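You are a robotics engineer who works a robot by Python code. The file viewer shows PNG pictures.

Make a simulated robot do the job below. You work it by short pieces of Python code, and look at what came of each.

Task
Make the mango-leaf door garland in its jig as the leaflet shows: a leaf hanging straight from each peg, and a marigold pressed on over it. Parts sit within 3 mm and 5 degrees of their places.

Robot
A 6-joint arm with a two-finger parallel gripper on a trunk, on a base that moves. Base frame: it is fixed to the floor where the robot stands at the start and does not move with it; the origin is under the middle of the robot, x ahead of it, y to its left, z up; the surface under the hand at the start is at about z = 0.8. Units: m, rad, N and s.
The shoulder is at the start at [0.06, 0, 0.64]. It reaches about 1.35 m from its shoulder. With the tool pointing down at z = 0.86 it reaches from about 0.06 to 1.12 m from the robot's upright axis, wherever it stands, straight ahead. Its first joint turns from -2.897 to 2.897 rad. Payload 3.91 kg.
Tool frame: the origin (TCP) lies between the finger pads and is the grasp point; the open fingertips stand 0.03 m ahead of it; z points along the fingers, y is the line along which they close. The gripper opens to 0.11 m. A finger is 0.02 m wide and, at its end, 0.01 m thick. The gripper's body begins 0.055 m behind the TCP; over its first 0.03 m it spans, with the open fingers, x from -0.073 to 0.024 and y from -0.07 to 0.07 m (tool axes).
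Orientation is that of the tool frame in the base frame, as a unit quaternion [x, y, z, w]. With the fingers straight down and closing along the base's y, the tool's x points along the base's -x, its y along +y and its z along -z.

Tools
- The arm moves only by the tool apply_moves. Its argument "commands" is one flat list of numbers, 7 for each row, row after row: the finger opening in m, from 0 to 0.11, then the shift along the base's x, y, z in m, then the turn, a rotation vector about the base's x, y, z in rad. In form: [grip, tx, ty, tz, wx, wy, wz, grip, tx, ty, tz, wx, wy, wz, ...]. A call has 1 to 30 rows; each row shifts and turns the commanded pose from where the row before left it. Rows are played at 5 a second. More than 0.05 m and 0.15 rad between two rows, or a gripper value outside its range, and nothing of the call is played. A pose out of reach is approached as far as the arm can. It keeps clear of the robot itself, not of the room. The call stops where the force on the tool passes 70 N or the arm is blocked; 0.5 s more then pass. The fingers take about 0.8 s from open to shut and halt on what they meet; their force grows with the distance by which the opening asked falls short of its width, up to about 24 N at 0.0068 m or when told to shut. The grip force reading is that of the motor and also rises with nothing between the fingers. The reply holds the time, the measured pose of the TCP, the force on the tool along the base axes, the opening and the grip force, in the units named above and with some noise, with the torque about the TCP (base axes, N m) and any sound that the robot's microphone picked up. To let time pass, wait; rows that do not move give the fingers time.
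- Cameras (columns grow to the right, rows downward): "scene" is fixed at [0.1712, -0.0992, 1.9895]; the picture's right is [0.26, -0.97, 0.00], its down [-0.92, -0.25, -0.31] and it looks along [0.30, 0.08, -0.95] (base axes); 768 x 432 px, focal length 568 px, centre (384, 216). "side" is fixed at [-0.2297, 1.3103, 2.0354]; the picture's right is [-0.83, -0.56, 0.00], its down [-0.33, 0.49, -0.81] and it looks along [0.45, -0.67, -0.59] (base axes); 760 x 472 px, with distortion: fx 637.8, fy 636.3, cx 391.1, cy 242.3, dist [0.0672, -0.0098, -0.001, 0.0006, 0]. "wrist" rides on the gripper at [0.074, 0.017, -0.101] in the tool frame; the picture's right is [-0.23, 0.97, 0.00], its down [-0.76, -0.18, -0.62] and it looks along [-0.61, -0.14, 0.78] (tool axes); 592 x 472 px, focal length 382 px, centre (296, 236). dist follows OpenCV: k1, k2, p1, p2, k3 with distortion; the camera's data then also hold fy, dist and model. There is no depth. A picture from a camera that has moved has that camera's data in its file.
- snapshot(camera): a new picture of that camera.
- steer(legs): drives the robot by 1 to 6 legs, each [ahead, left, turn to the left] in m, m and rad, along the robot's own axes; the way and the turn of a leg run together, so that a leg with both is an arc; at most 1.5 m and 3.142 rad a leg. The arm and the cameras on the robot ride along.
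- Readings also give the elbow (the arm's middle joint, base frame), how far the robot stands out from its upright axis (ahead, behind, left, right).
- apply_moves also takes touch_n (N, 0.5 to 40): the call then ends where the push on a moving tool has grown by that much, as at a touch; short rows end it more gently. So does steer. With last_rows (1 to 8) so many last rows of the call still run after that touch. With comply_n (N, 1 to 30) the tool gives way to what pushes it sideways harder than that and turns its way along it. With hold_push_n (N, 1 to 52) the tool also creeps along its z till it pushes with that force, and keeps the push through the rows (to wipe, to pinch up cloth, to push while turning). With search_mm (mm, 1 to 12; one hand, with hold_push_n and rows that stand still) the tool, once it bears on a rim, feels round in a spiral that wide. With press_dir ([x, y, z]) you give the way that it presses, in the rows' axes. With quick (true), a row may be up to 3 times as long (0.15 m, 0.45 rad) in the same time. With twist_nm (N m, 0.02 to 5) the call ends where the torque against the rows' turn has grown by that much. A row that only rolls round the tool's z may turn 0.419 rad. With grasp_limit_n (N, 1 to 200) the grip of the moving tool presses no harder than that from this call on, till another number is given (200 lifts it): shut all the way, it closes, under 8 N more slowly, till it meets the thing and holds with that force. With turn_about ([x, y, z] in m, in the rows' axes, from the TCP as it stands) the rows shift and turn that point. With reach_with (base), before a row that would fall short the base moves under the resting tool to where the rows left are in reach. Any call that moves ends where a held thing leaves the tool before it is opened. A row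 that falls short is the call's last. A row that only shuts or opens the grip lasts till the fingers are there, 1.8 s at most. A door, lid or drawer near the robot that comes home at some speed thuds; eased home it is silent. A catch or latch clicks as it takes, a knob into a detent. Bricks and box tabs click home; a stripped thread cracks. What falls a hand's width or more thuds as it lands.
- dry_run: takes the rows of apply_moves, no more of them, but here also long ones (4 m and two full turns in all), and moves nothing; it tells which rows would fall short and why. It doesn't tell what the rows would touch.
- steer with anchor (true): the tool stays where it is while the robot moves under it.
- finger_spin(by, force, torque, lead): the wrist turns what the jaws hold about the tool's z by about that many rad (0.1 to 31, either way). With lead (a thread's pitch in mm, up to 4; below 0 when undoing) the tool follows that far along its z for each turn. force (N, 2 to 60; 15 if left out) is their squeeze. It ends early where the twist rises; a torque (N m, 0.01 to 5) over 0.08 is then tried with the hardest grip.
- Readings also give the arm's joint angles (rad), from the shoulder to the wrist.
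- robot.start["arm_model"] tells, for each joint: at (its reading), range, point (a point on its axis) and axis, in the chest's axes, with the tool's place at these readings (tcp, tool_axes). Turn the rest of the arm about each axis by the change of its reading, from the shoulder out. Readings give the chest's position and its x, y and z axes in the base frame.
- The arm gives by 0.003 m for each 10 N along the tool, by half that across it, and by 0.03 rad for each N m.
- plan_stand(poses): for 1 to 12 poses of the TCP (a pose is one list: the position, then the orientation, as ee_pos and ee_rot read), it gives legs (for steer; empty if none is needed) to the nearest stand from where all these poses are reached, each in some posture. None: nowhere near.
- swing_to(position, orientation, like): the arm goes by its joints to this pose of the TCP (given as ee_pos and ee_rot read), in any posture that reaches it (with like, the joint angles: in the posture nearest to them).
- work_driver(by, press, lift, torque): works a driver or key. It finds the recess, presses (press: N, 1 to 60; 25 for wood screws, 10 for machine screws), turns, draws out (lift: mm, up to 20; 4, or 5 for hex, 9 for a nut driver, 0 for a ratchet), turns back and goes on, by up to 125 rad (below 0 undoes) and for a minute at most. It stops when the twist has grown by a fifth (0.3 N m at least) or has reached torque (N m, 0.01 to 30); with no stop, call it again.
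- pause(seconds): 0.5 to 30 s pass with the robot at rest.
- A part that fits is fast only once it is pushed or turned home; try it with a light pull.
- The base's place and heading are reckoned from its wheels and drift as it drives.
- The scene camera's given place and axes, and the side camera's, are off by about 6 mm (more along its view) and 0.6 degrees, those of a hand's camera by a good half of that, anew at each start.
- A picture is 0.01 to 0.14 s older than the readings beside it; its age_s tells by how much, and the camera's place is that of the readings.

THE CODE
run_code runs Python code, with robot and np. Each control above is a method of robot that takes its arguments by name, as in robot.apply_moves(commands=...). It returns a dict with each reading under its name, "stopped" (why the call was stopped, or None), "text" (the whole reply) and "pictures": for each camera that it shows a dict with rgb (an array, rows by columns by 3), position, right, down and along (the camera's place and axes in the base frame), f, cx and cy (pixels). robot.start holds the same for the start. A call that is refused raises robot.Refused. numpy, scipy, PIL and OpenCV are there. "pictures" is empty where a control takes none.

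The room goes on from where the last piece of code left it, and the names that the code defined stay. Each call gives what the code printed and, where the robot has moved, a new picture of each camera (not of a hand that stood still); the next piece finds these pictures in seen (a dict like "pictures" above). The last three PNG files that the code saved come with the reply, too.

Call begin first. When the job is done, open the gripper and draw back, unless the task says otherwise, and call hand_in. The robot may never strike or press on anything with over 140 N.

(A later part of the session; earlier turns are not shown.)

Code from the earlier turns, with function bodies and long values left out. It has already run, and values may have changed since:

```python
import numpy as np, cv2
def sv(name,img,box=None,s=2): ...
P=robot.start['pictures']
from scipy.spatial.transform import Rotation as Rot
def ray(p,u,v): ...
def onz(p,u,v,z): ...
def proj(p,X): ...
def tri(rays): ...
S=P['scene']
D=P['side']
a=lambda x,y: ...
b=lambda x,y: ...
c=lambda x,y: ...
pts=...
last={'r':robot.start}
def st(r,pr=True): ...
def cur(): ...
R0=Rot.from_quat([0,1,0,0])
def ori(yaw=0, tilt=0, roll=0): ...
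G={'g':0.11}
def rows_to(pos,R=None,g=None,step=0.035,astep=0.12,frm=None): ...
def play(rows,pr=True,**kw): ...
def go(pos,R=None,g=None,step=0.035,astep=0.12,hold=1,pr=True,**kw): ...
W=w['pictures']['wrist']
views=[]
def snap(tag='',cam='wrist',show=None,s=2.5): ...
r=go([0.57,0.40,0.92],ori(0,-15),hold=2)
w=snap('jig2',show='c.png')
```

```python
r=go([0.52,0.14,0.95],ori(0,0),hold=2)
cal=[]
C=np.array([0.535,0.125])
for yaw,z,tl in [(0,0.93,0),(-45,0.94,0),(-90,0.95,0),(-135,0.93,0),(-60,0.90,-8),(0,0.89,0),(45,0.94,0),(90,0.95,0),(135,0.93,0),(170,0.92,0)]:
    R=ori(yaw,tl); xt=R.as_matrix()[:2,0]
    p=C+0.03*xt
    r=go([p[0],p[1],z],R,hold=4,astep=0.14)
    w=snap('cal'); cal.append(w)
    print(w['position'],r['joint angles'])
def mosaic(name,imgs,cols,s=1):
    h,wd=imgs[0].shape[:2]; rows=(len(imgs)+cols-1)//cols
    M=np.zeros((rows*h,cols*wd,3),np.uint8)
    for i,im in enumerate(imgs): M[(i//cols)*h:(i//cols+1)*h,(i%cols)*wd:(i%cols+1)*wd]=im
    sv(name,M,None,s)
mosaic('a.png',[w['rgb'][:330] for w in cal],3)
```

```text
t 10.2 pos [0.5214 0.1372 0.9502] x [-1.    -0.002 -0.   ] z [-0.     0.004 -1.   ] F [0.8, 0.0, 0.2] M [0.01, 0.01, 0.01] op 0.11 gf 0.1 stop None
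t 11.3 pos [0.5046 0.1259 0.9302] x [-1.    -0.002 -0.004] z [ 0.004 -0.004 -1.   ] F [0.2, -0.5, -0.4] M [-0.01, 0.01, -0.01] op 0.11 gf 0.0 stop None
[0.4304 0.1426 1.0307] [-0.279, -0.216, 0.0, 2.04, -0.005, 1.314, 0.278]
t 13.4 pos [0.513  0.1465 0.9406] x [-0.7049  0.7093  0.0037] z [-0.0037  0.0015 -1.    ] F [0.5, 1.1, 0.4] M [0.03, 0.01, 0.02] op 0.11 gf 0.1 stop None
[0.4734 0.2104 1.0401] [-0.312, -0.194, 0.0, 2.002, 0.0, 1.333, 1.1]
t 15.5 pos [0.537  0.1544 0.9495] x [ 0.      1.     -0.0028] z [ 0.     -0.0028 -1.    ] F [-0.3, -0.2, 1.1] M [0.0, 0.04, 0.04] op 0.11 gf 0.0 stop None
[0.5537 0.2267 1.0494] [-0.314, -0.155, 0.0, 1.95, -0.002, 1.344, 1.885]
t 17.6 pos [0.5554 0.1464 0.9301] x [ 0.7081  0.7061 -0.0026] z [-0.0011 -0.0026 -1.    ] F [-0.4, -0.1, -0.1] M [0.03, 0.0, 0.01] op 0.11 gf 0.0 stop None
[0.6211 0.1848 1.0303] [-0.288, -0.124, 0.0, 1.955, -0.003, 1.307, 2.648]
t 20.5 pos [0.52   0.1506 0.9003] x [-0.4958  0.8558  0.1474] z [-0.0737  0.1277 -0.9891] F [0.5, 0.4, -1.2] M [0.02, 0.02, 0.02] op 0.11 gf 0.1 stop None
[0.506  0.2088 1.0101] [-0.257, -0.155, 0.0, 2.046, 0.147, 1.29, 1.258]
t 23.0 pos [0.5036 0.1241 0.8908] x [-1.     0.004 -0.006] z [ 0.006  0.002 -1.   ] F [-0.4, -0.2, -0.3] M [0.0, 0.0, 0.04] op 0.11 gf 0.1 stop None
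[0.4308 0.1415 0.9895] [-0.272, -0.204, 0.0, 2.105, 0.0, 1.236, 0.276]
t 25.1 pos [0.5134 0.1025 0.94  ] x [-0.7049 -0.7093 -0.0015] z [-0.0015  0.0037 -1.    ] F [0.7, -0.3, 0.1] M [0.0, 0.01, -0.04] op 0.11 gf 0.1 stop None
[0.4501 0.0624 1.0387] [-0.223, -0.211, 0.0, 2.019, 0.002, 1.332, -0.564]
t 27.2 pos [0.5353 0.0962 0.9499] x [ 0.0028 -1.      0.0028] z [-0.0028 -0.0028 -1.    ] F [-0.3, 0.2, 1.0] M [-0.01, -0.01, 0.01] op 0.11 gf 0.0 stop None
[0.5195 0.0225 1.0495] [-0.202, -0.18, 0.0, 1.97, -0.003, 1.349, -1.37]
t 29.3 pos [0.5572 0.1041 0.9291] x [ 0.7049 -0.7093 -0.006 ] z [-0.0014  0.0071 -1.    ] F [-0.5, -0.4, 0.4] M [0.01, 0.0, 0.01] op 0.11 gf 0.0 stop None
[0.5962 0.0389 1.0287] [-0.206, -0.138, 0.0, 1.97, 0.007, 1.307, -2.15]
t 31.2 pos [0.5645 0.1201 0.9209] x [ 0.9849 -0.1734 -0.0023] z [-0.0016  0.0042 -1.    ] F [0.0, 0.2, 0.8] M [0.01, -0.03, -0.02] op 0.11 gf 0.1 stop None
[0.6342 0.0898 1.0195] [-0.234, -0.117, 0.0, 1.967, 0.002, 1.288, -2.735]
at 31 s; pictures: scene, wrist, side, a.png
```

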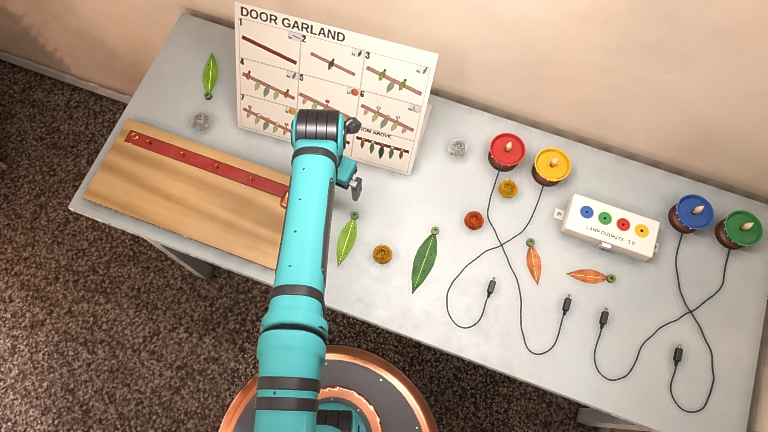

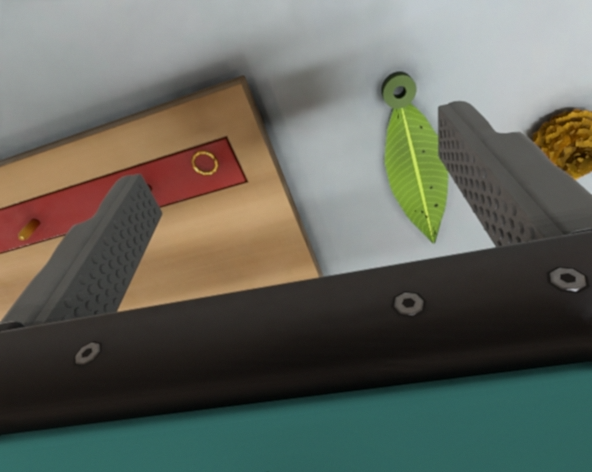

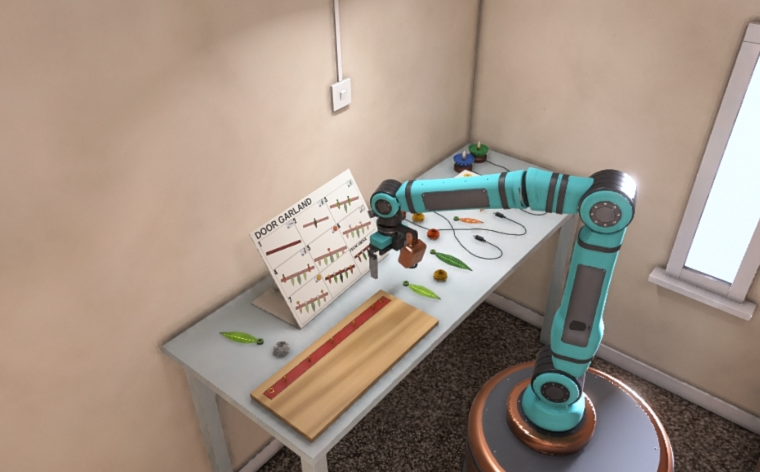

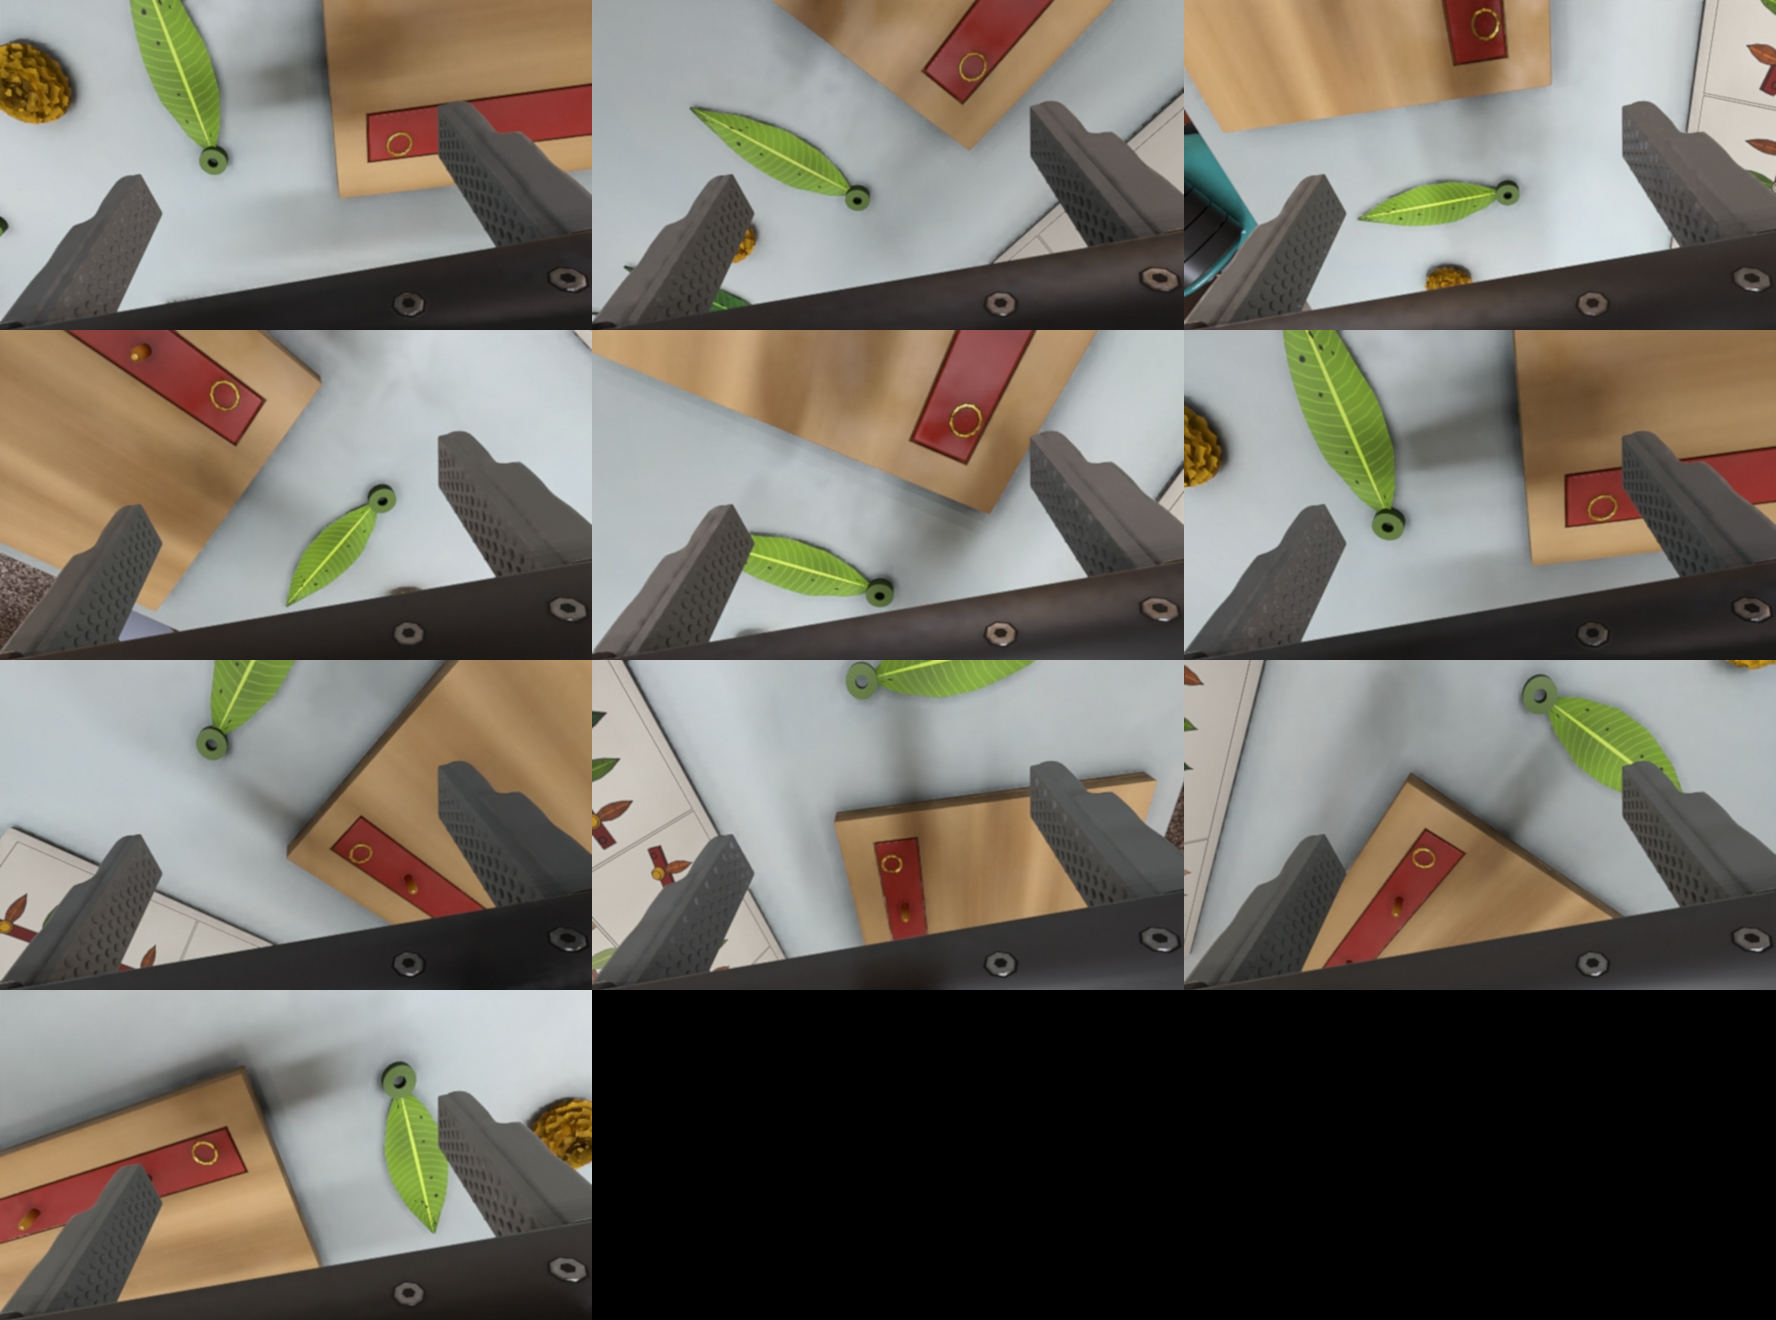

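```python
ps=[];al=[]
for i in range(8):
    w=robot.snapshot(camera='wrist')['pictures']['wrist']; ps.append(w['position']); al.append(np.r_[w['along'],w['right']])
print(np.array(ps)); print(np.array(al))
ee=[]
for i in range(6):
    r=robot.pause(seconds=0.5); ee.append(r['ee_pos']+r['ee_rot']+r['wrist_force'])
print(np.array(ee)); print(r['text']); st(r)
def rect(p,c,z,half=0.02,res=0.0001):
    # top view; image up=+x, left=+y
    n=int(round(2*half/res)); t=(np.arange(n)-(n-1)/2)*res
    X=np.stack([c[0]-t[:,None]+0*t[None,:],c[1]-t[None,:]+0*t[:,None],np.full((n,n),z)],-1)-p['position']
    d=X@p['along']; u=p['cx']+p['f']*(X@p['right'])/d; v=p['cy']+p['f']*(X@p['down'])/d
    return cv2.remap(p['rgb'],(u-0.5).astype(np.float32),(v-0.5).astype(np.float32),cv2.INTER_CUBIC)
ring=[(213,161),(265,200),(324,194),(382,170),(288,265),(204,196),(212,84),(270,21),(356,35),(399,91)]
gold=[(399,144),(381,67),(302,24),(225,66),(374,91),(418,178),(360,193),(299,204),(240,198),(205,163)]
Xr,e=tri([ray(w,*q) for w,q in zip(cal,ring)]);print(Xr,np.round(e,4))
Xg,e=tri([ray(w,*q) for w,q in zip(cal,gold)]);print(Xg,np.round(e,4))
mosaic('a.png',[rect(w,Xr,Xr[2],0.016) for w in cal]+[rect(w,Xg,Xg[2],0.016) for w in cal],5)
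```

```text
[[0.6342 0.0898 1.0195]
 [0.6342 0.0898 1.0195]
 [0.6342 0.0898 1.0195]
 [0.6342 0.0898 1.0195]
 [0.6342 0.0898 1.0195]
 [0.6342 0.0898 1.0195]
 [0.6342 0.0898 1.0195]
 [0.6342 0.0898 1.0195]]
[[-0.5733  0.2449 -0.7819 -0.3909 -0.9204 -0.0017]
 [-0.5733  0.2449 -0.7819 -0.3909 -0.9204 -0.0017]
 [-0.5733  0.2449 -0.7819 -0.3909 -0.9204 -0.0017]
 [-0.5733  0.2449 -0.7819 -0.3909 -0.9204 -0.0017]
 [-0.5733  0.2449 -0.7819 -0.3909 -0.9204 -0.0017]
 [-0.5733  0.2449 -0.7819 -0.3909 -0.9204 -0.0017]
 [-0.5733  0.2449 -0.7819 -0.3909 -0.9204 -0.0017]
 [-0.5733  0.2449 -0.7819 -0.3909 -0.9204 -0.0017]]
[[ 0.5646  0.12    0.9209  0.996  -0.087  -0.001  -0.002  -0.1    -0.7
  -0.2   ]
 [ 0.5645  0.12    0.9209  0.996  -0.087  -0.001  -0.002  -0.9     0.3
  -0.7   ]
 [ 0.5645  0.12    0.9209  0.996  -0.087  -0.001  -0.002   0.     -0.3
  -0.1   ]
 [ 0.5646  0.12    0.9209  0.996  -0.087  -0.001  -0.002   0.2     1.
  -0.3   ]
 [ 0.5646  0.12    0.9209  0.996  -0.087  -0.001  -0.002   0.6     1.
   0.    ]
 [ 0.5646  0.12    0.9209  0.996  -0.087  -0.001  -0.002   0.      1.4
   0.3   ]]
t: 34.3
ee_pos: [0.5646, 0.12, 0.9209]
ee_rot: [0.996, -0.087, -0.001, -0.002]
wrist_force: [0.0, 1.4, 0.3]
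mean force: [-0.07, -0.69, -0.08]
moment: [0.01, 0.02, 0.02]
opening: 0.11
grasp_force: 0.0
joint angles: [-0.234, -0.117, 0.0, 1.967, 0.002, 1.288, -2.735]
elbow: [0.0381, -0.0063, 1.2333]
robot x, y, heading: [0.0012, 0.0039, -0.003]
stands out: [0.661, 0.305, 0.305, 0.305]
chest position: [0.0611, 0.0008, 0.6391]
chest axes: [[1.0, 0.0, -0.0024], [0.0, 1.0, -0.0003], [0.0024, 0.0003, 1.0]]
t 34.3 pos [0.5646 0.12   0.9209] x [ 0.9849 -0.1734 -0.0023] z [-0.0016  0.0042 -1.    ] F [0.0, 1.4, 0.3] M [0.01, 0.02, 0.02] op 0.11 gf 0.0 stop None
[0.5409 0.0595 0.7897] [0.0024 0.0028 0.0032 0.0027 0.0022 0.003  0.0019 0.003  0.0027 0.0038]
[0.5507 0.1845 0.802 ] [0.0019 0.0025 0.0034 0.0026 0.0023 0.0023 0.0029 0.0038 0.0022 0.0033]
at 34 s; pictures: scene, wrist, side, a.png
```

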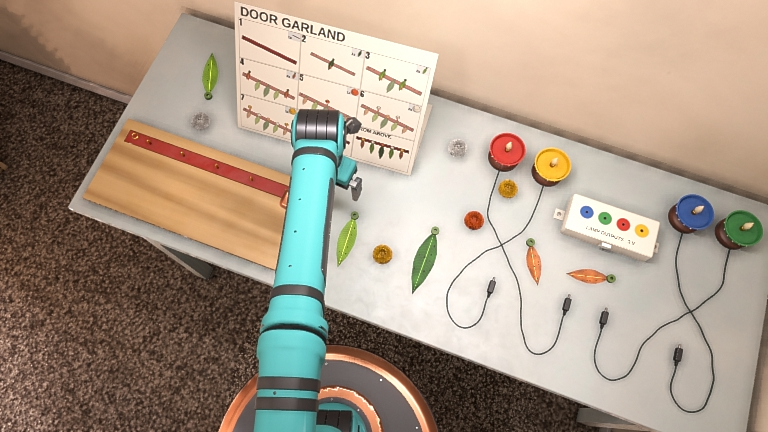

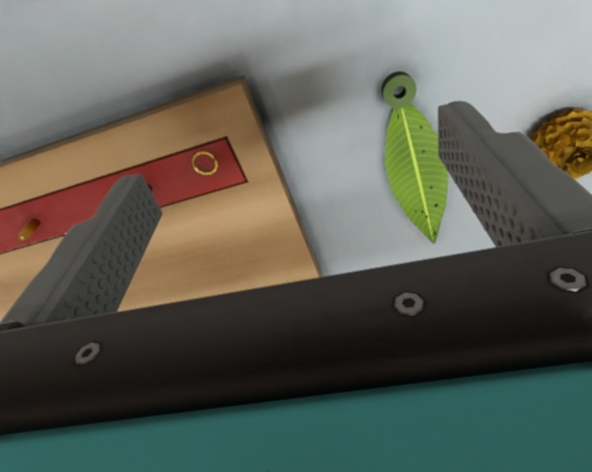

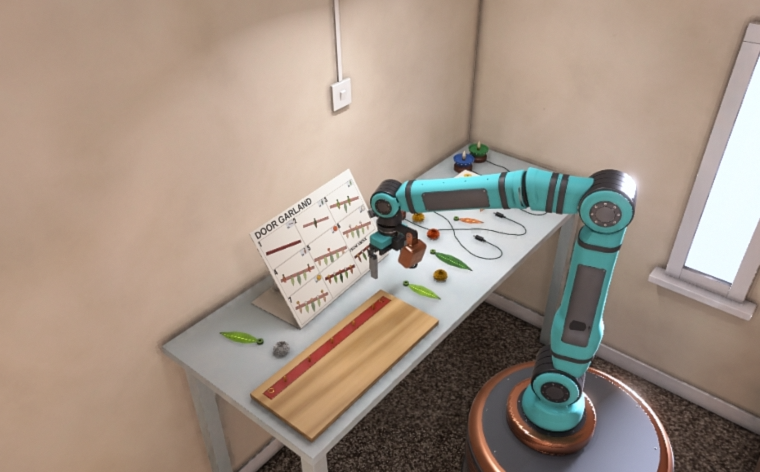

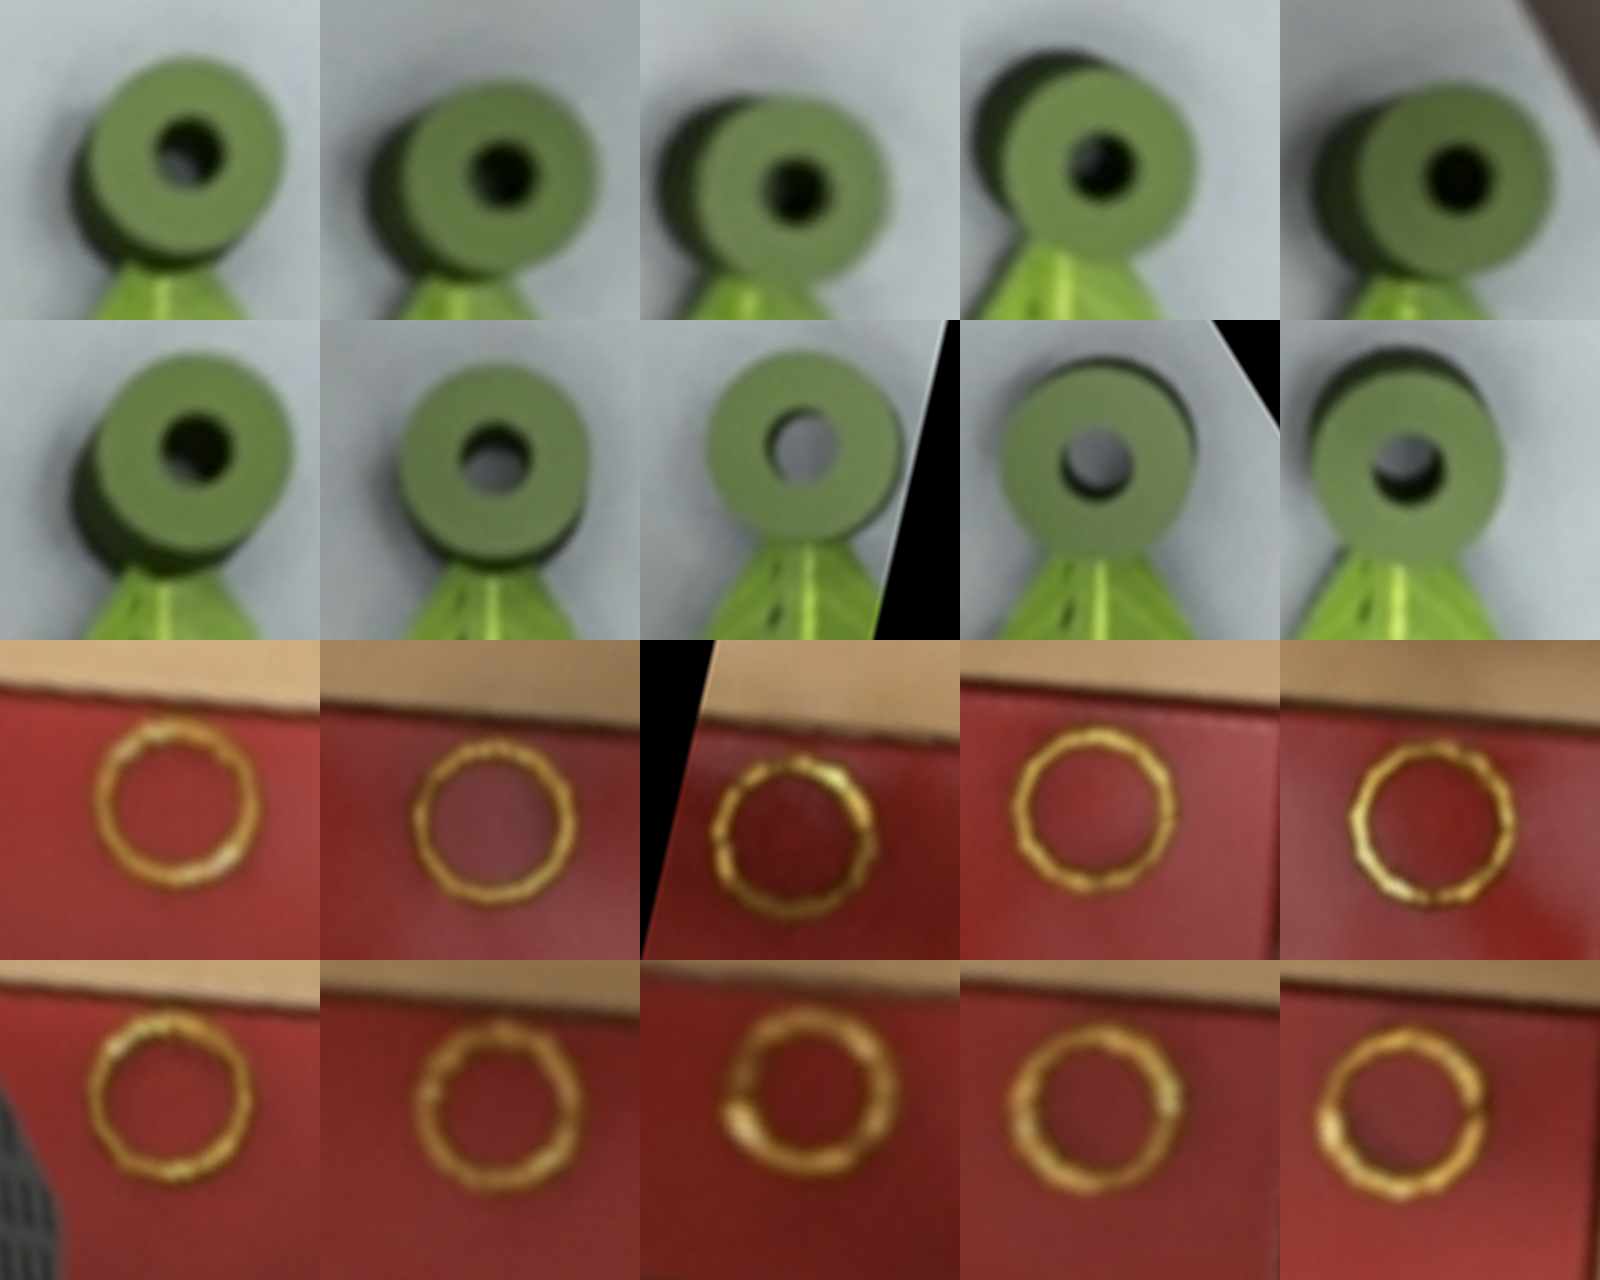

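```python
from scipy.optimize import least_squares
from scipy.ndimage import map_coordinates, gaussian_filter
def camR(p): return np.stack([p['right'],p['down'],p['along']],1)
for w in views:
    p,R=w['tcp']; Rm=R.as_matrix()
    print(Rm.T@(w['position']-p), Rm.T@w['along'], Rm.T@w['right'])
def r2w(c,z,ij,half,res=0.0001):
    n=int(round(2*half/res)); return np.array([c[0]-(ij[1]-(n-1)/2)*res,c[1]-(ij[0]-(n-1)/2)*res,z])
from scipy.optimize import minimize
th=np.linspace(0,2*np.pi,90,endpoint=False)
def circ(F,x,y,r): return map_coordinates(F,[y+r*np.sin(th),x+r*np.cos(th)],order=1,mode='nearest')
def fit_hole(im,x0,y0,r0=35):
    im=im.astype(float); F=gaussian_filter(im[...,1]-im[...,2],2)   # greenness
    best=max(((np.mean(circ(F,x,y,r0+8)-circ(F,x,y,r0-8)),x,y) for x in np.arange(x0-40,x0+41,4) for y in np.arange(y0-40,y0+41,4)))
    f=lambda q:-np.mean(circ(F,q[0],q[1],q[2]+6)-circ(F,q[0],q[1],q[2]-6))
    return minimize(f,[best[1],best[2],r0],method='Nelder-Mead').x
def fit_gold(im,x0,y0,r0=76):
    im=im.astype(float); F=gaussian_filter(np.sqrt(np.maximum(im[...,1]-im[...,2],0)+5),3)
    best=max(((np.mean(circ(F,x,y,r0)),x,y) for x in np.arange(x0-40,x0+41,4) for y in np.arange(y0-40,y0+41,4)))
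    f=lambda q:-np.mean(circ(F,*q))
    return minimize(f,[best[1],best[2],r0],method='Nelder-Mead').x
obs=[]
for i,w in enumerate(cal):
    q=fit_hole(rect(w,Xr,Xr[2],0.016),160,160); g=fit_gold(rect(w,Xg,Xg[2],0.016),160,160)
    print(q,g)
    obs.append((i,0,proj(w,r2w(Xr,Xr[2],q,0.016)))); obs.append((i,1,proj(w,r2w(Xg,Xg[2],g,0.016))))
def corr(w,x):
    Rc=camR(w); Rn=Rc@Rot.from_rotvec(x[3:6]).as_matrix()
    o=dict(w); o['position']=w['position']+Rc@x[:3]; o['right'],o['down'],o['along']=Rn.T
    if len(x)>6:o['f']=w['f']*(1+x[6])
    return o
def res(v):
    out=[proj(corr(cal[i],v[:7]),v[7+3*k:10+3*k])-uv for i,k,uv in obs]
    return np.r_[np.concatenate(out),v[:3]/0.004*0.3,v[3:6]/0.007*0.3,v[6]/0.002*0.3]
s=least_squares(res,np.r_[np.zeros(7),Xr,Xg],x_scale=0.001)
print(s.x); print(s.fun[:-7].reshape(-1,4))
```

```text
[ 0.0736  0.0155 -0.1   ] [-0.6064 -0.1422  0.7823] [-0.2273  0.9739  0.0009]
[ 0.0722  0.0162 -0.1002] [-0.6063 -0.1416  0.7826] [-0.2285  0.9736 -0.0008]
[ 0.0734  0.017  -0.1013] [-0.6058 -0.1422  0.7828] [-0.2272  0.9738  0.001 ]
[ 0.0738  0.0164 -0.1009] [-0.606  -0.1404  0.783 ] [-0.227   0.9738 -0.0011]
[ 0.0736  0.0168 -0.0993] [-0.6105 -0.142   0.7792] [-0.2263  0.974   0.0002]
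[ 0.072   0.0167 -0.1001] [-0.6059 -0.142   0.7828] [-0.2263  0.974   0.0015]
[ 0.0734  0.0193 -0.1004] [-0.6068 -0.1411  0.7823] [-0.2284  0.9736 -0.0014]
[ 0.0729  0.0171 -0.1001] [-0.6089 -0.141   0.7806] [-0.2286  0.9735 -0.0025]
[ 0.0723  0.0173 -0.0991] [-0.6055 -0.1433  0.7829] [-0.228   0.9736  0.002 ]
[ 0.0729  0.017  -0.0988] [-0.6072 -0.1435  0.7815] [-0.2292  0.9733  0.0007]
[ 0.0739  0.0163 -0.0993] [-0.6064 -0.1436  0.7821] [-0.2286  0.9735  0.0017]
[ 0.0731  0.0179 -0.1001] [-0.6078 -0.1403  0.7815] [-0.2264  0.974  -0.0011]
[ 0.0737  0.0174 -0.0988] [-0.6052 -0.1388  0.7839] [-0.2254  0.9742 -0.0015]
[187.9047 154.4292  33.7887] [176.3844 162.1879  72.9199]
[179.846  176.4744  28.2374] [173.3523 182.2661  73.0533]
[151.2286 189.2325  28.1033] [152.4473 197.2504  72.73  ]
[138.9972 164.9158  30.085 ] [133.8317 169.2767  73.019 ]
[178.5578 179.3729  27.7027] [152.8717 183.258   73.8737]
[194.4156 130.2085  33.6518] [169.7691 136.8336  73.8786]
[175.022  141.0024  34.022 ] [179.661  147.7075  72.2399]
[163.3905 126.6976  36.0182] [171.2705 131.2137  71.4443]
[137.0253 142.9323  35.3786] [136.1415 148.4092  72.5647]
[127.3852 147.8516  35.0105] [123.1071 152.6507  72.9182]
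[0.001  0.0088 0.0031 0.004  0.0075 0.0036 0.0017 0.5408 0.0651 0.8121
 0.5494 0.18   0.823 ]
[[ 0.1718  0.2527 -1.0611  0.1591]
 [ 0.3671 -0.4247  0.1197 -0.2893]
 [ 0.4179 -0.6733  1.5941 -1.0354]
 [-1.1506  0.7144 -0.2869  1.2742]
 [ 0.0737 -0.022   0.0329 -0.0602]
 [-0.6461 -0.1239 -0.0362 -0.6188]
 [-0.336   0.3664 -0.1149  0.2197]
 [ 0.6025  0.3246  0.5178  0.2804]
 [-0.8559 -0.9282 -1.1097 -0.3439]
 [ 0.9553  0.4196  0.6535  0.6031]]
at 34 s; pictures: none, as the robot has not moved
```

```python
print({k:v for k,v in seen['wrist'].items() if k!='rgb'})
print({k:v for k,v in cal[-1].items() if k!='rgb'})
Rn=np.mean([w['tcp'][1].as_matrix().T@camR(w) for w in views],0); Rn=Rot.from_matrix(Rn).as_matrix()
tn=np.mean([w['tcp'][1].as_matrix().T@(w['position']-w['tcp'][0]) for w in views],0)
print(Rn,tn)
def fromtcp(w,mode=3):
    p,R=w['tcp']; Rm=R.as_matrix(); o=dict(w)
    if mode&2: Rc=Rm@Rn
    else: Rc=camR(w); Rm=Rc@Rn.T
    o['right'],o['down'],o['along']=Rc.T
    if mode&1: o['position']=p+Rm@tn
    return o
for mode in range(4):
    cc=[fromtcp(w,mode) for w in cal]
    def res(v):
        out=[proj(corr(cc[i],v[:7]),v[7+3*k:10+3*k])-uv for i,k,uv in obs]
        return np.r_[np.concatenate(out),v[:3]/0.004*0.3,v[3:6]/0.007*0.3,v[6]/0.002*0.3]
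    s=least_squares(res,np.r_[np.zeros(7),Xr,Xg],x_scale=0.001)
    print(mode,s.x,np.sqrt(np.mean(s.fun[:-7]**2)))
```

```text
{'position': array([0.6342, 0.0897, 1.0196]), 'right': array([-0.3916, -0.9201, -0.0017]), 'down': array([-0.7199,  0.3052,  0.6234]), 'along': array([-0.5732,  0.2453, -0.7819]), 'f': 381.5, 'cx': 296.0, 'cy': 236.0, 'age_s': 0.078}
{'position': array([0.6342, 0.0898, 1.0195]), 'right': array([-0.3909, -0.9204, -0.0017]), 'down': array([-0.7201,  0.3047,  0.6234]), 'along': array([-0.5733,  0.2449, -0.7819]), 'f': 381.5, 'cx': 296.0, 'cy': 236.0, 'age_s': 0.088, 'tag': 'cal', 'tcp': (array([0.5645, 0.1201, 0.9209]), Rotation.from_matrix(array([[ 0.9849, -0.1734, -0.0016],
                            [-0.1734, -0.9848,  0.0042],
                            [-0.0023, -0.0038, -1.    ]]))), 'op': 0.11}
[[-0.2275 -0.7616 -0.6068]
 [ 0.9738 -0.1779 -0.1417]
 [-0.     -0.6231  0.7821]] [ 0.0731  0.017  -0.0999]
0 [0.001  0.0088 0.0031 0.004  0.0075 0.0036 0.0017 0.5408 0.0651 0.8121
 0.5494 0.18   0.823 ] 0.636656511839901
1 [ 0.0039  0.0068  0.0021 -0.0043 -0.004   0.0053 -0.0016  0.5402  0.0652
  0.8117  0.5496  0.1812  0.8227] 0.5918598613963338
2 [0.0017 0.0106 0.0012 0.0007 0.0049 0.0032 0.0023 0.5406 0.0659 0.8172
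 0.5491 0.1796 0.828 ] 0.7855886219212778
3 [ 0.0044  0.0074  0.0009 -0.0067 -0.0059  0.0055 -0.0013  0.5401  0.0655
  0.814   0.5496  0.1811  0.825 ] 0.6505364264846056
at 34 s; pictures: none, as the robot has not moved
```

```python
r=go([0.47,0.03,0.93],ori(0,0),hold=2,astep=0.14)
fv=[]
for g in [0.11,0.06,0.02,0.0]:
    r=play([[g,0,0,0,0,0,0]]*3); w=snap('fing'); fv.append(w)
def toolcam(x):
    base={'position':tn,'right':Rn[:,0],'down':Rn[:,1],'along':Rn[:,2],'f':381.5,'cx':296.,'cy':236.}
    return corr(base,x)
x0=np.array([0.001,0.0088,0.0031,0.004,0.0075,0.0036,0.0017])
ims=[]
for w in fv:
    im=cv2.resize(w['rgb'][60:260,110:480],None,fx=2.4,fy=2.4,interpolation=cv2.INTER_CUBIC)
    for x,col in [(np.zeros(7),(255,0,0)),(x0,(0,0,255))]:
        for sx in(-1,1):
            for sy in(-1,1):
                u=(proj(toolcam(x),[sx*0.01,sy*w['op']/2,0.03])-[110,60])*2.4
                cv2.circle(im,(int(u[0]),int(u[1])),3,col,-1)
    ims.append(im)
mosaic('a.png',ims,2)
```

```text
t 39.2 pos [0.4705 0.0295 0.93  ] x [-1.     0.002  0.006] z [-0.006  0.006 -1.   ] F [0.5, -1.0, -0.9] M [-0.03, 0.02, -0.01] op 0.11 gf 0.0 stop None
t 39.8 pos [0.4704 0.0295 0.9299] x [-1.    -0.     0.006] z [-0.006  0.006 -1.   ] F [-0.8, 0.3, -0.8] M [-0.01, -0.04, 0.03] op 0.11 gf 0.0 stop None
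t 41.2 pos [0.4702 0.0295 0.93  ] x [-1.    -0.     0.008] z [-0.008  0.006 -1.   ] F [0.1, -0.3, 0.3] M [0.01, -0.01, 0.0] op 0.0598 gf 0.2 stop None
t 42.4 pos [0.47   0.0299 0.93  ] x [-1.   -0.    0.01] z [-0.01    0.006  -0.9999] F [0.1, 0.3, -0.4] M [0.03, -0.01, -0.01] op 0.0197 gf 0.0 stop None
t 43.4 pos [0.4702 0.0299 0.9305] x [-1.   -0.    0.01] z [-0.01    0.006  -0.9999] F [-0.2, 0.1, 1.2] M [-0.01, 0.05, 0.02] op 0.0 gf 18.6 stop None
at 43 s; pictures: scene, wrist, side, a.png
```

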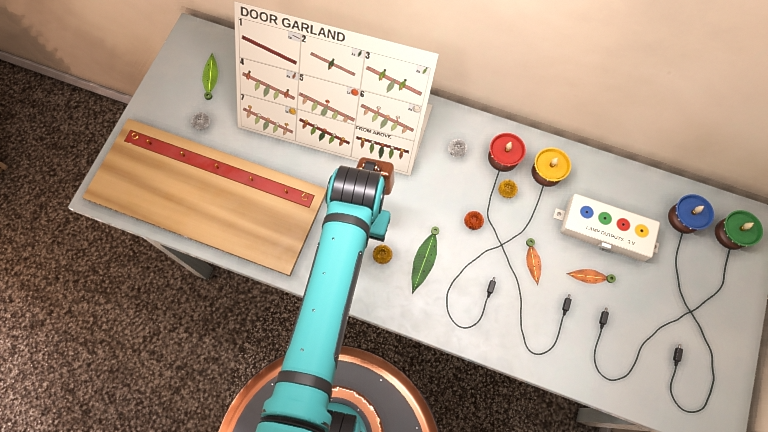

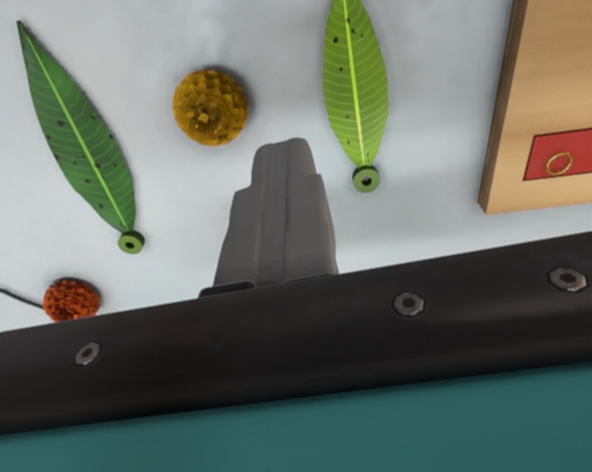

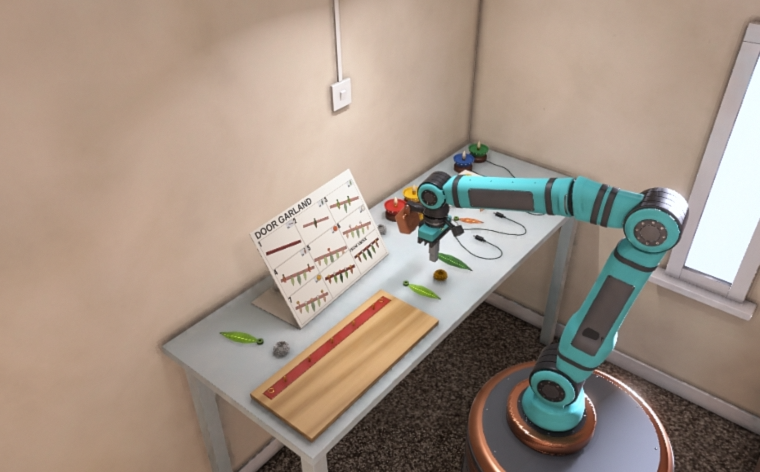

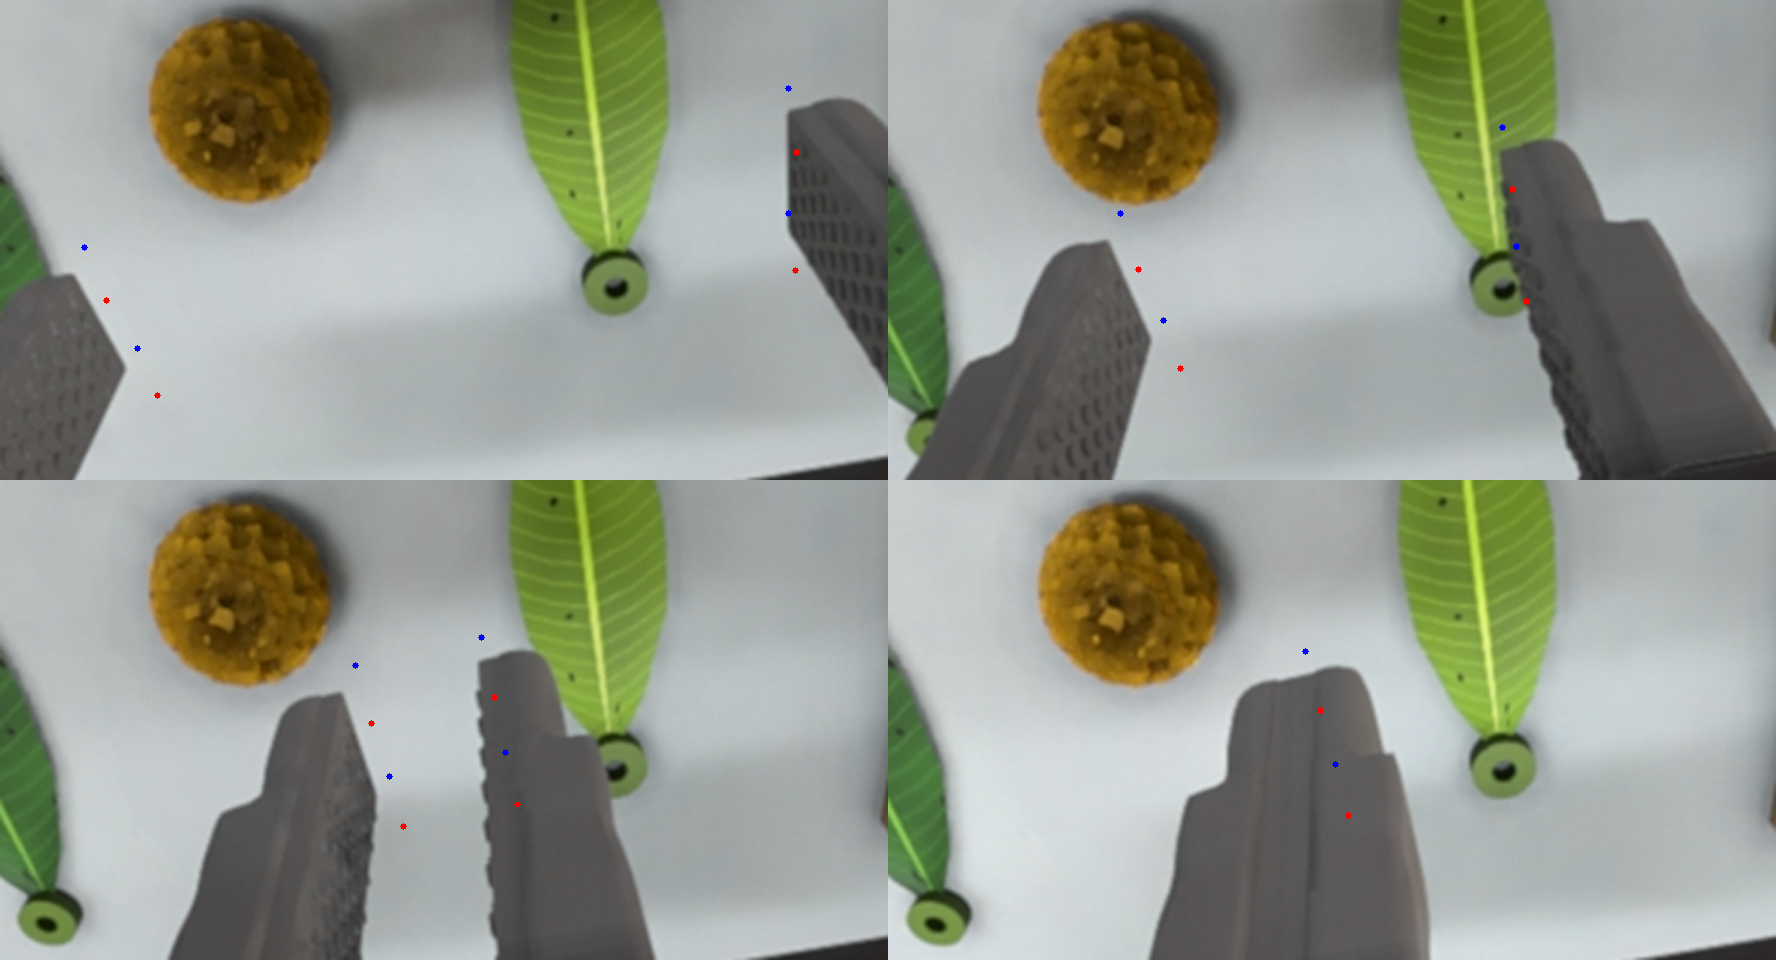

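```python
fc=[(0.11,1,-1,74,274),(0.11,-1,-1,125,369),(0.11,1,1,788,112),(0.11,-1,1,789,232),(0.0598,1,-1,220,240),(0.0598,-1,-1,263,341),(0.0598,1,1,612,151),(0.0197,1,-1,342,212),(0.0197,-1,-1,376,317),(0.0197,1,1,478,181)]
def fres(x,hw,tz,ex=0):
    T=toolcam(x)
    return np.concatenate([proj(T,[sx*hw,sy*(op/2+ex),tz])-np.array([110+(u+.5)/2.4,60+(v+.5)/2.4]) for op,sx,sy,u,v in fc])
for mode in range(4):
    cc=[fromtcp(w,mode) for w in cal]
    def res(v):
        out=[proj(corr(cc[i],v[:7]),v[7+3*k:10+3*k])-uv for i,k,uv in obs]
        return np.r_[np.concatenate(out),fres(v[:7],*v[13:16]),v[:3]/0.004*0.5,v[3:6]/0.007*0.5,v[6]/0.002*0.5,(v[13]-0.01)/0.001*0.5,(v[14]-0.03)/0.003*0.5,v[15]/0.0005*0.5]
    s=least_squares(res,np.r_[np.zeros(7),Xr,Xg,0.01,0.03,0],x_scale=0.001)
    print(mode,s.x,np.sqrt(np.mean(s.fun[:40]**2)),np.sqrt(np.mean(s.fun[40:60]**2)), toolcam(s.x[:7])['position'])
sv('a.png',seen['side']['rgb'],(370,160,490,280),8)
sv('b.png',seen['scene']['rgb'],(310,140,430,260),8)
```

```text
0 [ 0.0041  0.0061  0.0016 -0.0021 -0.0062  0.0049  0.0007  0.5405  0.064
  0.8085  0.5501  0.1811  0.8193  0.0096  0.0268  0.0008] 0.7238495578827147 0.2856848866698498 [ 0.0666  0.0197 -0.1024]
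1 [ 0.0037  0.0056  0.0015 -0.0054 -0.0032  0.0052 -0.0005  0.5403  0.0647
  0.8096  0.5497  0.1817  0.8206  0.0097  0.0269  0.0008] 0.6025241682183972 0.27090230983923674 [ 0.0671  0.0194 -0.1022]
2 [ 0.0041  0.0071 -0.0006 -0.0064 -0.0061  0.0051  0.0009  0.5404  0.0644
  0.8122  0.5499  0.1811  0.823   0.0096  0.0242  0.0007] 0.8549880857014251 0.30199670333979467 [ 0.0671  0.0198 -0.1047]
3 [ 0.0037  0.0061  0.0005 -0.0078 -0.0033  0.0053 -0.0004  0.5402  0.065
  0.8114  0.5496  0.1817  0.8224  0.0097  0.0256  0.0008] 0.6655392263486086 0.2826768781631161 [ 0.0674  0.0195 -0.1033]
at 43 s; pictures: a.png, b.png
```

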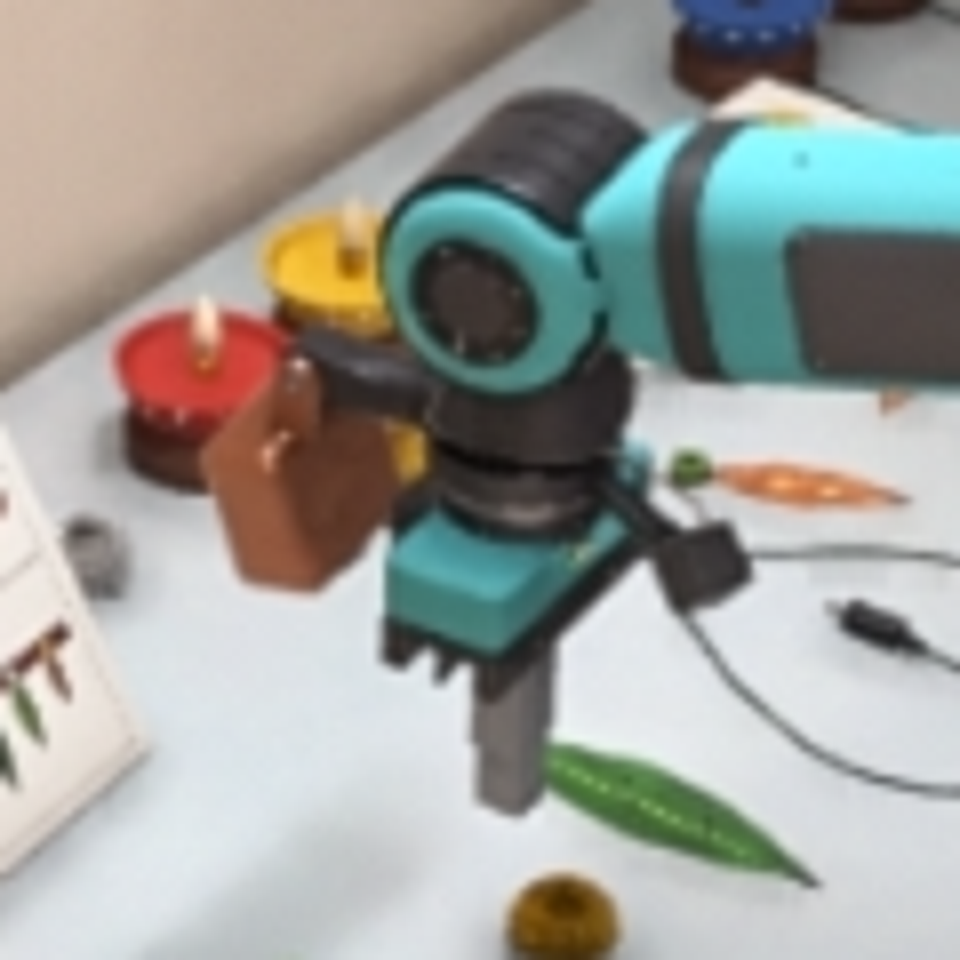

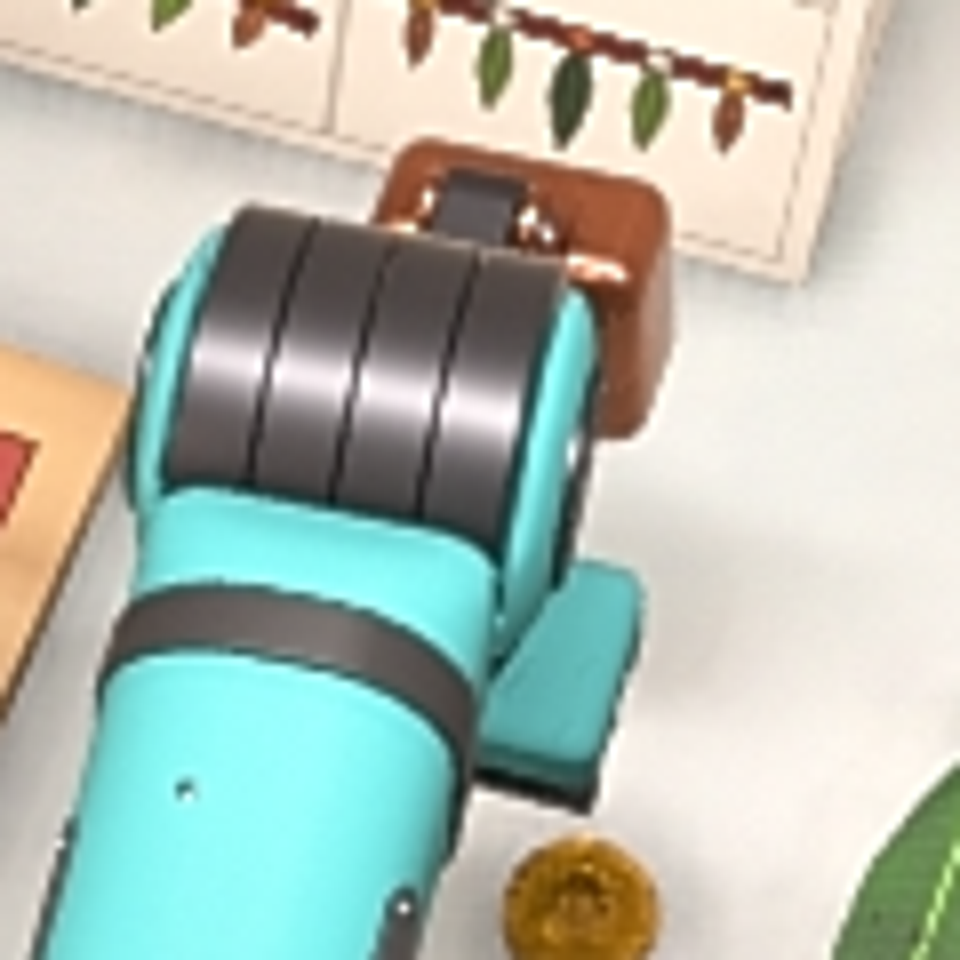

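```python
sa=lambda x,y:(370+x/8,160+y/8); sb=lambda x,y:(310+x/8,140+y/8)
p,R=cur()
def ony(pp,u,v,y):
    o,d=ray(pp,u,v); return o+d*(y-o[1])/d[1]
tip=ony(D,*sa(505,800),p[1]+0.008); print('tip',tip,p)
for nm,q in [('top outer',(203,460)),('bottom outer',(243,580)),('bottom inner',(315,590))]:
    print(nm,ony(D,*sa(*q),p[1]+0.04)-tip-[0,0,0.027])
print(onz(S,*sb(410,140),1.05),onz(S,*sb(665,185),1.05),onz(S,*sb(635,437),0.99))
```

```text
tip [0.4772 0.0379 0.9152] [0.4702 0.0299 0.9305]
top outer [0.1094 0.032  0.0972]
bottom outer [0.0922 0.032  0.0524]
bottom inner [0.0622 0.032  0.0599]
[0.568 0.051 1.05 ] [ 0.5724 -0.0074  1.05  ] [ 0.534  -0.0112  0.99  ]
at 43 s; pictures: none, as the robot has not moved
```

```python
def touch(dz,step=0.002,n=2.5,g=None,pr=True):
    g=G['g'] if g is None else g
    k=int(np.ceil(dz/step))
    r=play([[g,0,0,-dz/k,0,0,0]]*k,pr,touch_n=n)
    return r
r=go([0.54,-0.02,0.845],ori(0,0),hold=3)
r=touch(0.025,0.001); print(r['text'])
r=st(robot.pause(seconds=0.6)); print(r['text'])
w=snap('touch_table')
r=go([0.54,-0.02,0.89],ori(0,0),hold=1)
r=go([0.50,0.24,0.89],ori(0,0),hold=1)
r=go([0.50,0.24,0.858],ori(0,0),hold=3)
r=touch(0.025,0.001)
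r=st(robot.pause(seconds=0.6)); print(r['text'])
w=snap('touch_jig',show='a.png')
r=go([0.50,0.24,0.89],ori(0,0),hold=1)
```

```text
t 44.9 pos [ 0.5401 -0.0209  0.8437] x [-1.    -0.002 -0.   ] z [-0.     0.004 -1.   ] F [-0.2, -0.2, 0.7] M [0.0, -0.02, 0.03] op 0.0 gf 19.1 stop None
t 48.8 pos [ 0.5382 -0.0211  0.8298] x [-1.    -0.002 -0.   ] z [-0.     0.004 -1.   ] F [0.1, 0.1, 1.0] M [0.01, -0.01, 0.0] op 0.0 gf 18.4 stop stopped in row 17: the force on the tool changed by as much as was asked; the commanded pose now lies on the row's line, as far along as the tool got
t: 48.8
ee_pos: [0.5382, -0.0211, 0.8298]
ee_rot: [-0.001, 1.0, 0.002, 0.0]
wrist_force: [0.1, 0.1, 1.0]
moment: [0.01, -0.01, 0.0]
opening: 0.0
grasp_force: 18.4
joint angles: [0.044, -0.136, 0.0, 2.159, 0.002, 1.119, -0.045]
elbow: [0.0238, -0.0008, 1.2344]
joints allow a turn about the tool's z of: [2.967, -2.967]
robot x, y, heading: [0.0012, 0.0039, -0.003]
stands out: [0.659, 0.305, 0.305, 0.305]
chest position: [0.061, 0.0006, 0.6391]
chest axes: [[1.0, 0.0, -0.0023], [0.0, 1.0, 0.0], [0.0023, 0.0, 1.0]]
stopped in row 17: the force on the tool changed by as much as was asked; the commanded pose now lies on the row's line, as far along as the tool got
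t 49.4 pos [ 0.5393 -0.0203  0.8299] x [-1.  0.  0.] z [ 0.     0.002 -1.   ] F [0.0, 0.9, 0.5] M [-0.01, 0.01, -0.01] op 0.0 gf 18.9 stop None
t: 49.4
ee_pos: [0.5393, -0.0203, 0.8299]
ee_rot: [0.0, 1.0, 0.001, 0.0]
wrist_force: [0.0, 0.9, 0.5]
mean force: [-0.01, -0.43, 0.42]
moment: [-0.01, 0.01, -0.01]
opening: 0.0
grasp_force: 18.9
joint angles: [0.042, -0.136, 0.0, 2.157, 0.0, 1.119, -0.044]
elbow: [0.0263, 0.0005, 1.2337]
robot x, y, heading: [0.0012, 0.0039, -0.003]
stands out: [0.659, 0.305, 0.305, 0.305]
chest position: [0.061, 0.0005, 0.6391]
chest axes: [[1.0, 0.0, -0.0022], [0.0, 1.0, 0.0001], [0.0022, -0.0001, 1.0]]
t 50.4 pos [ 0.5386 -0.0196  0.8909] x [-1.    -0.002  0.   ] z [ 0.    -0.006 -1.   ] F [0.5, -0.1, -0.7] M [-0.05, 0.01, -0.01] op 0.0 gf 19.2 stop None
t 52.5 pos [0.5029 0.2406 0.889 ] x [-1.    -0.002 -0.004] z [ 0.004  0.002 -1.   ] F [0.2, -0.1, -0.6] M [-0.02, 0.03, 0.01] op 0.0 gf 18.4 stop None
t 53.5 pos [0.4983 0.24   0.8582] x [-1.     0.006  0.   ] z [ 0.  0. -1.] F [0.0, 0.4, -0.5] M [0.01, 0.01, 0.02] op 0.0 gf 19.2 stop None
t 57.0 pos [0.4992 0.2394 0.8463] x [-1.     0.006  0.   ] z [ 0.  0. -1.] F [-0.1, -0.9, 1.1] M [-0.01, 0.02, -0.02] op 0.0 gf 19.0 stop stopped in row 15: the force on the tool changed by as much as was asked; the commanded pose now lies on the row's line, as far along as the tool got
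t 57.6 pos [0.499  0.2395 0.8459] x [-1.     0.006  0.   ] z [ 0.  0. -1.] F [0.3, 0.0, 1.4] M [-0.02, 0.02, 0.0] op 0.0 gf 18.7 stop None
t: 57.6
ee_pos: [0.499, 0.2395, 0.8459]
ee_rot: [0.003, 1.0, 0.0, 0.0]
wrist_force: [0.3, 0.0, 1.4]
mean force: [-0.34, -0.52, 0.6]
moment: [-0.02, 0.02, 0.0]
opening: 0.0
grasp_force: 18.7
joint angles: [-0.501, -0.112, 0.0, 2.103, 0.0, 1.148, 0.506]
elbow: [0.0403, -0.0095, 1.2343]
robot x, y, heading: [0.0012, 0.0039, -0.003]
stands out: [0.619, 0.305, 0.305, 0.305]
chest position: [0.061, 0.001, 0.6391]
chest axes: [[1.0, 0.0, -0.0022], [0.0, 1.0, -0.0007], [0.0022, 0.0007, 1.0]]
t 58.5 pos [0.5004 0.2402 0.8912] x [-1.    -0.004  0.   ] z [ 0.    -0.002 -1.   ] F [-0.9, 0.5, 0.1] M [-0.01, -0.03, 0.02] op 0.0 gf 18.6 stop None
at 59 s; pictures: scene, wrist, side, a.png
```

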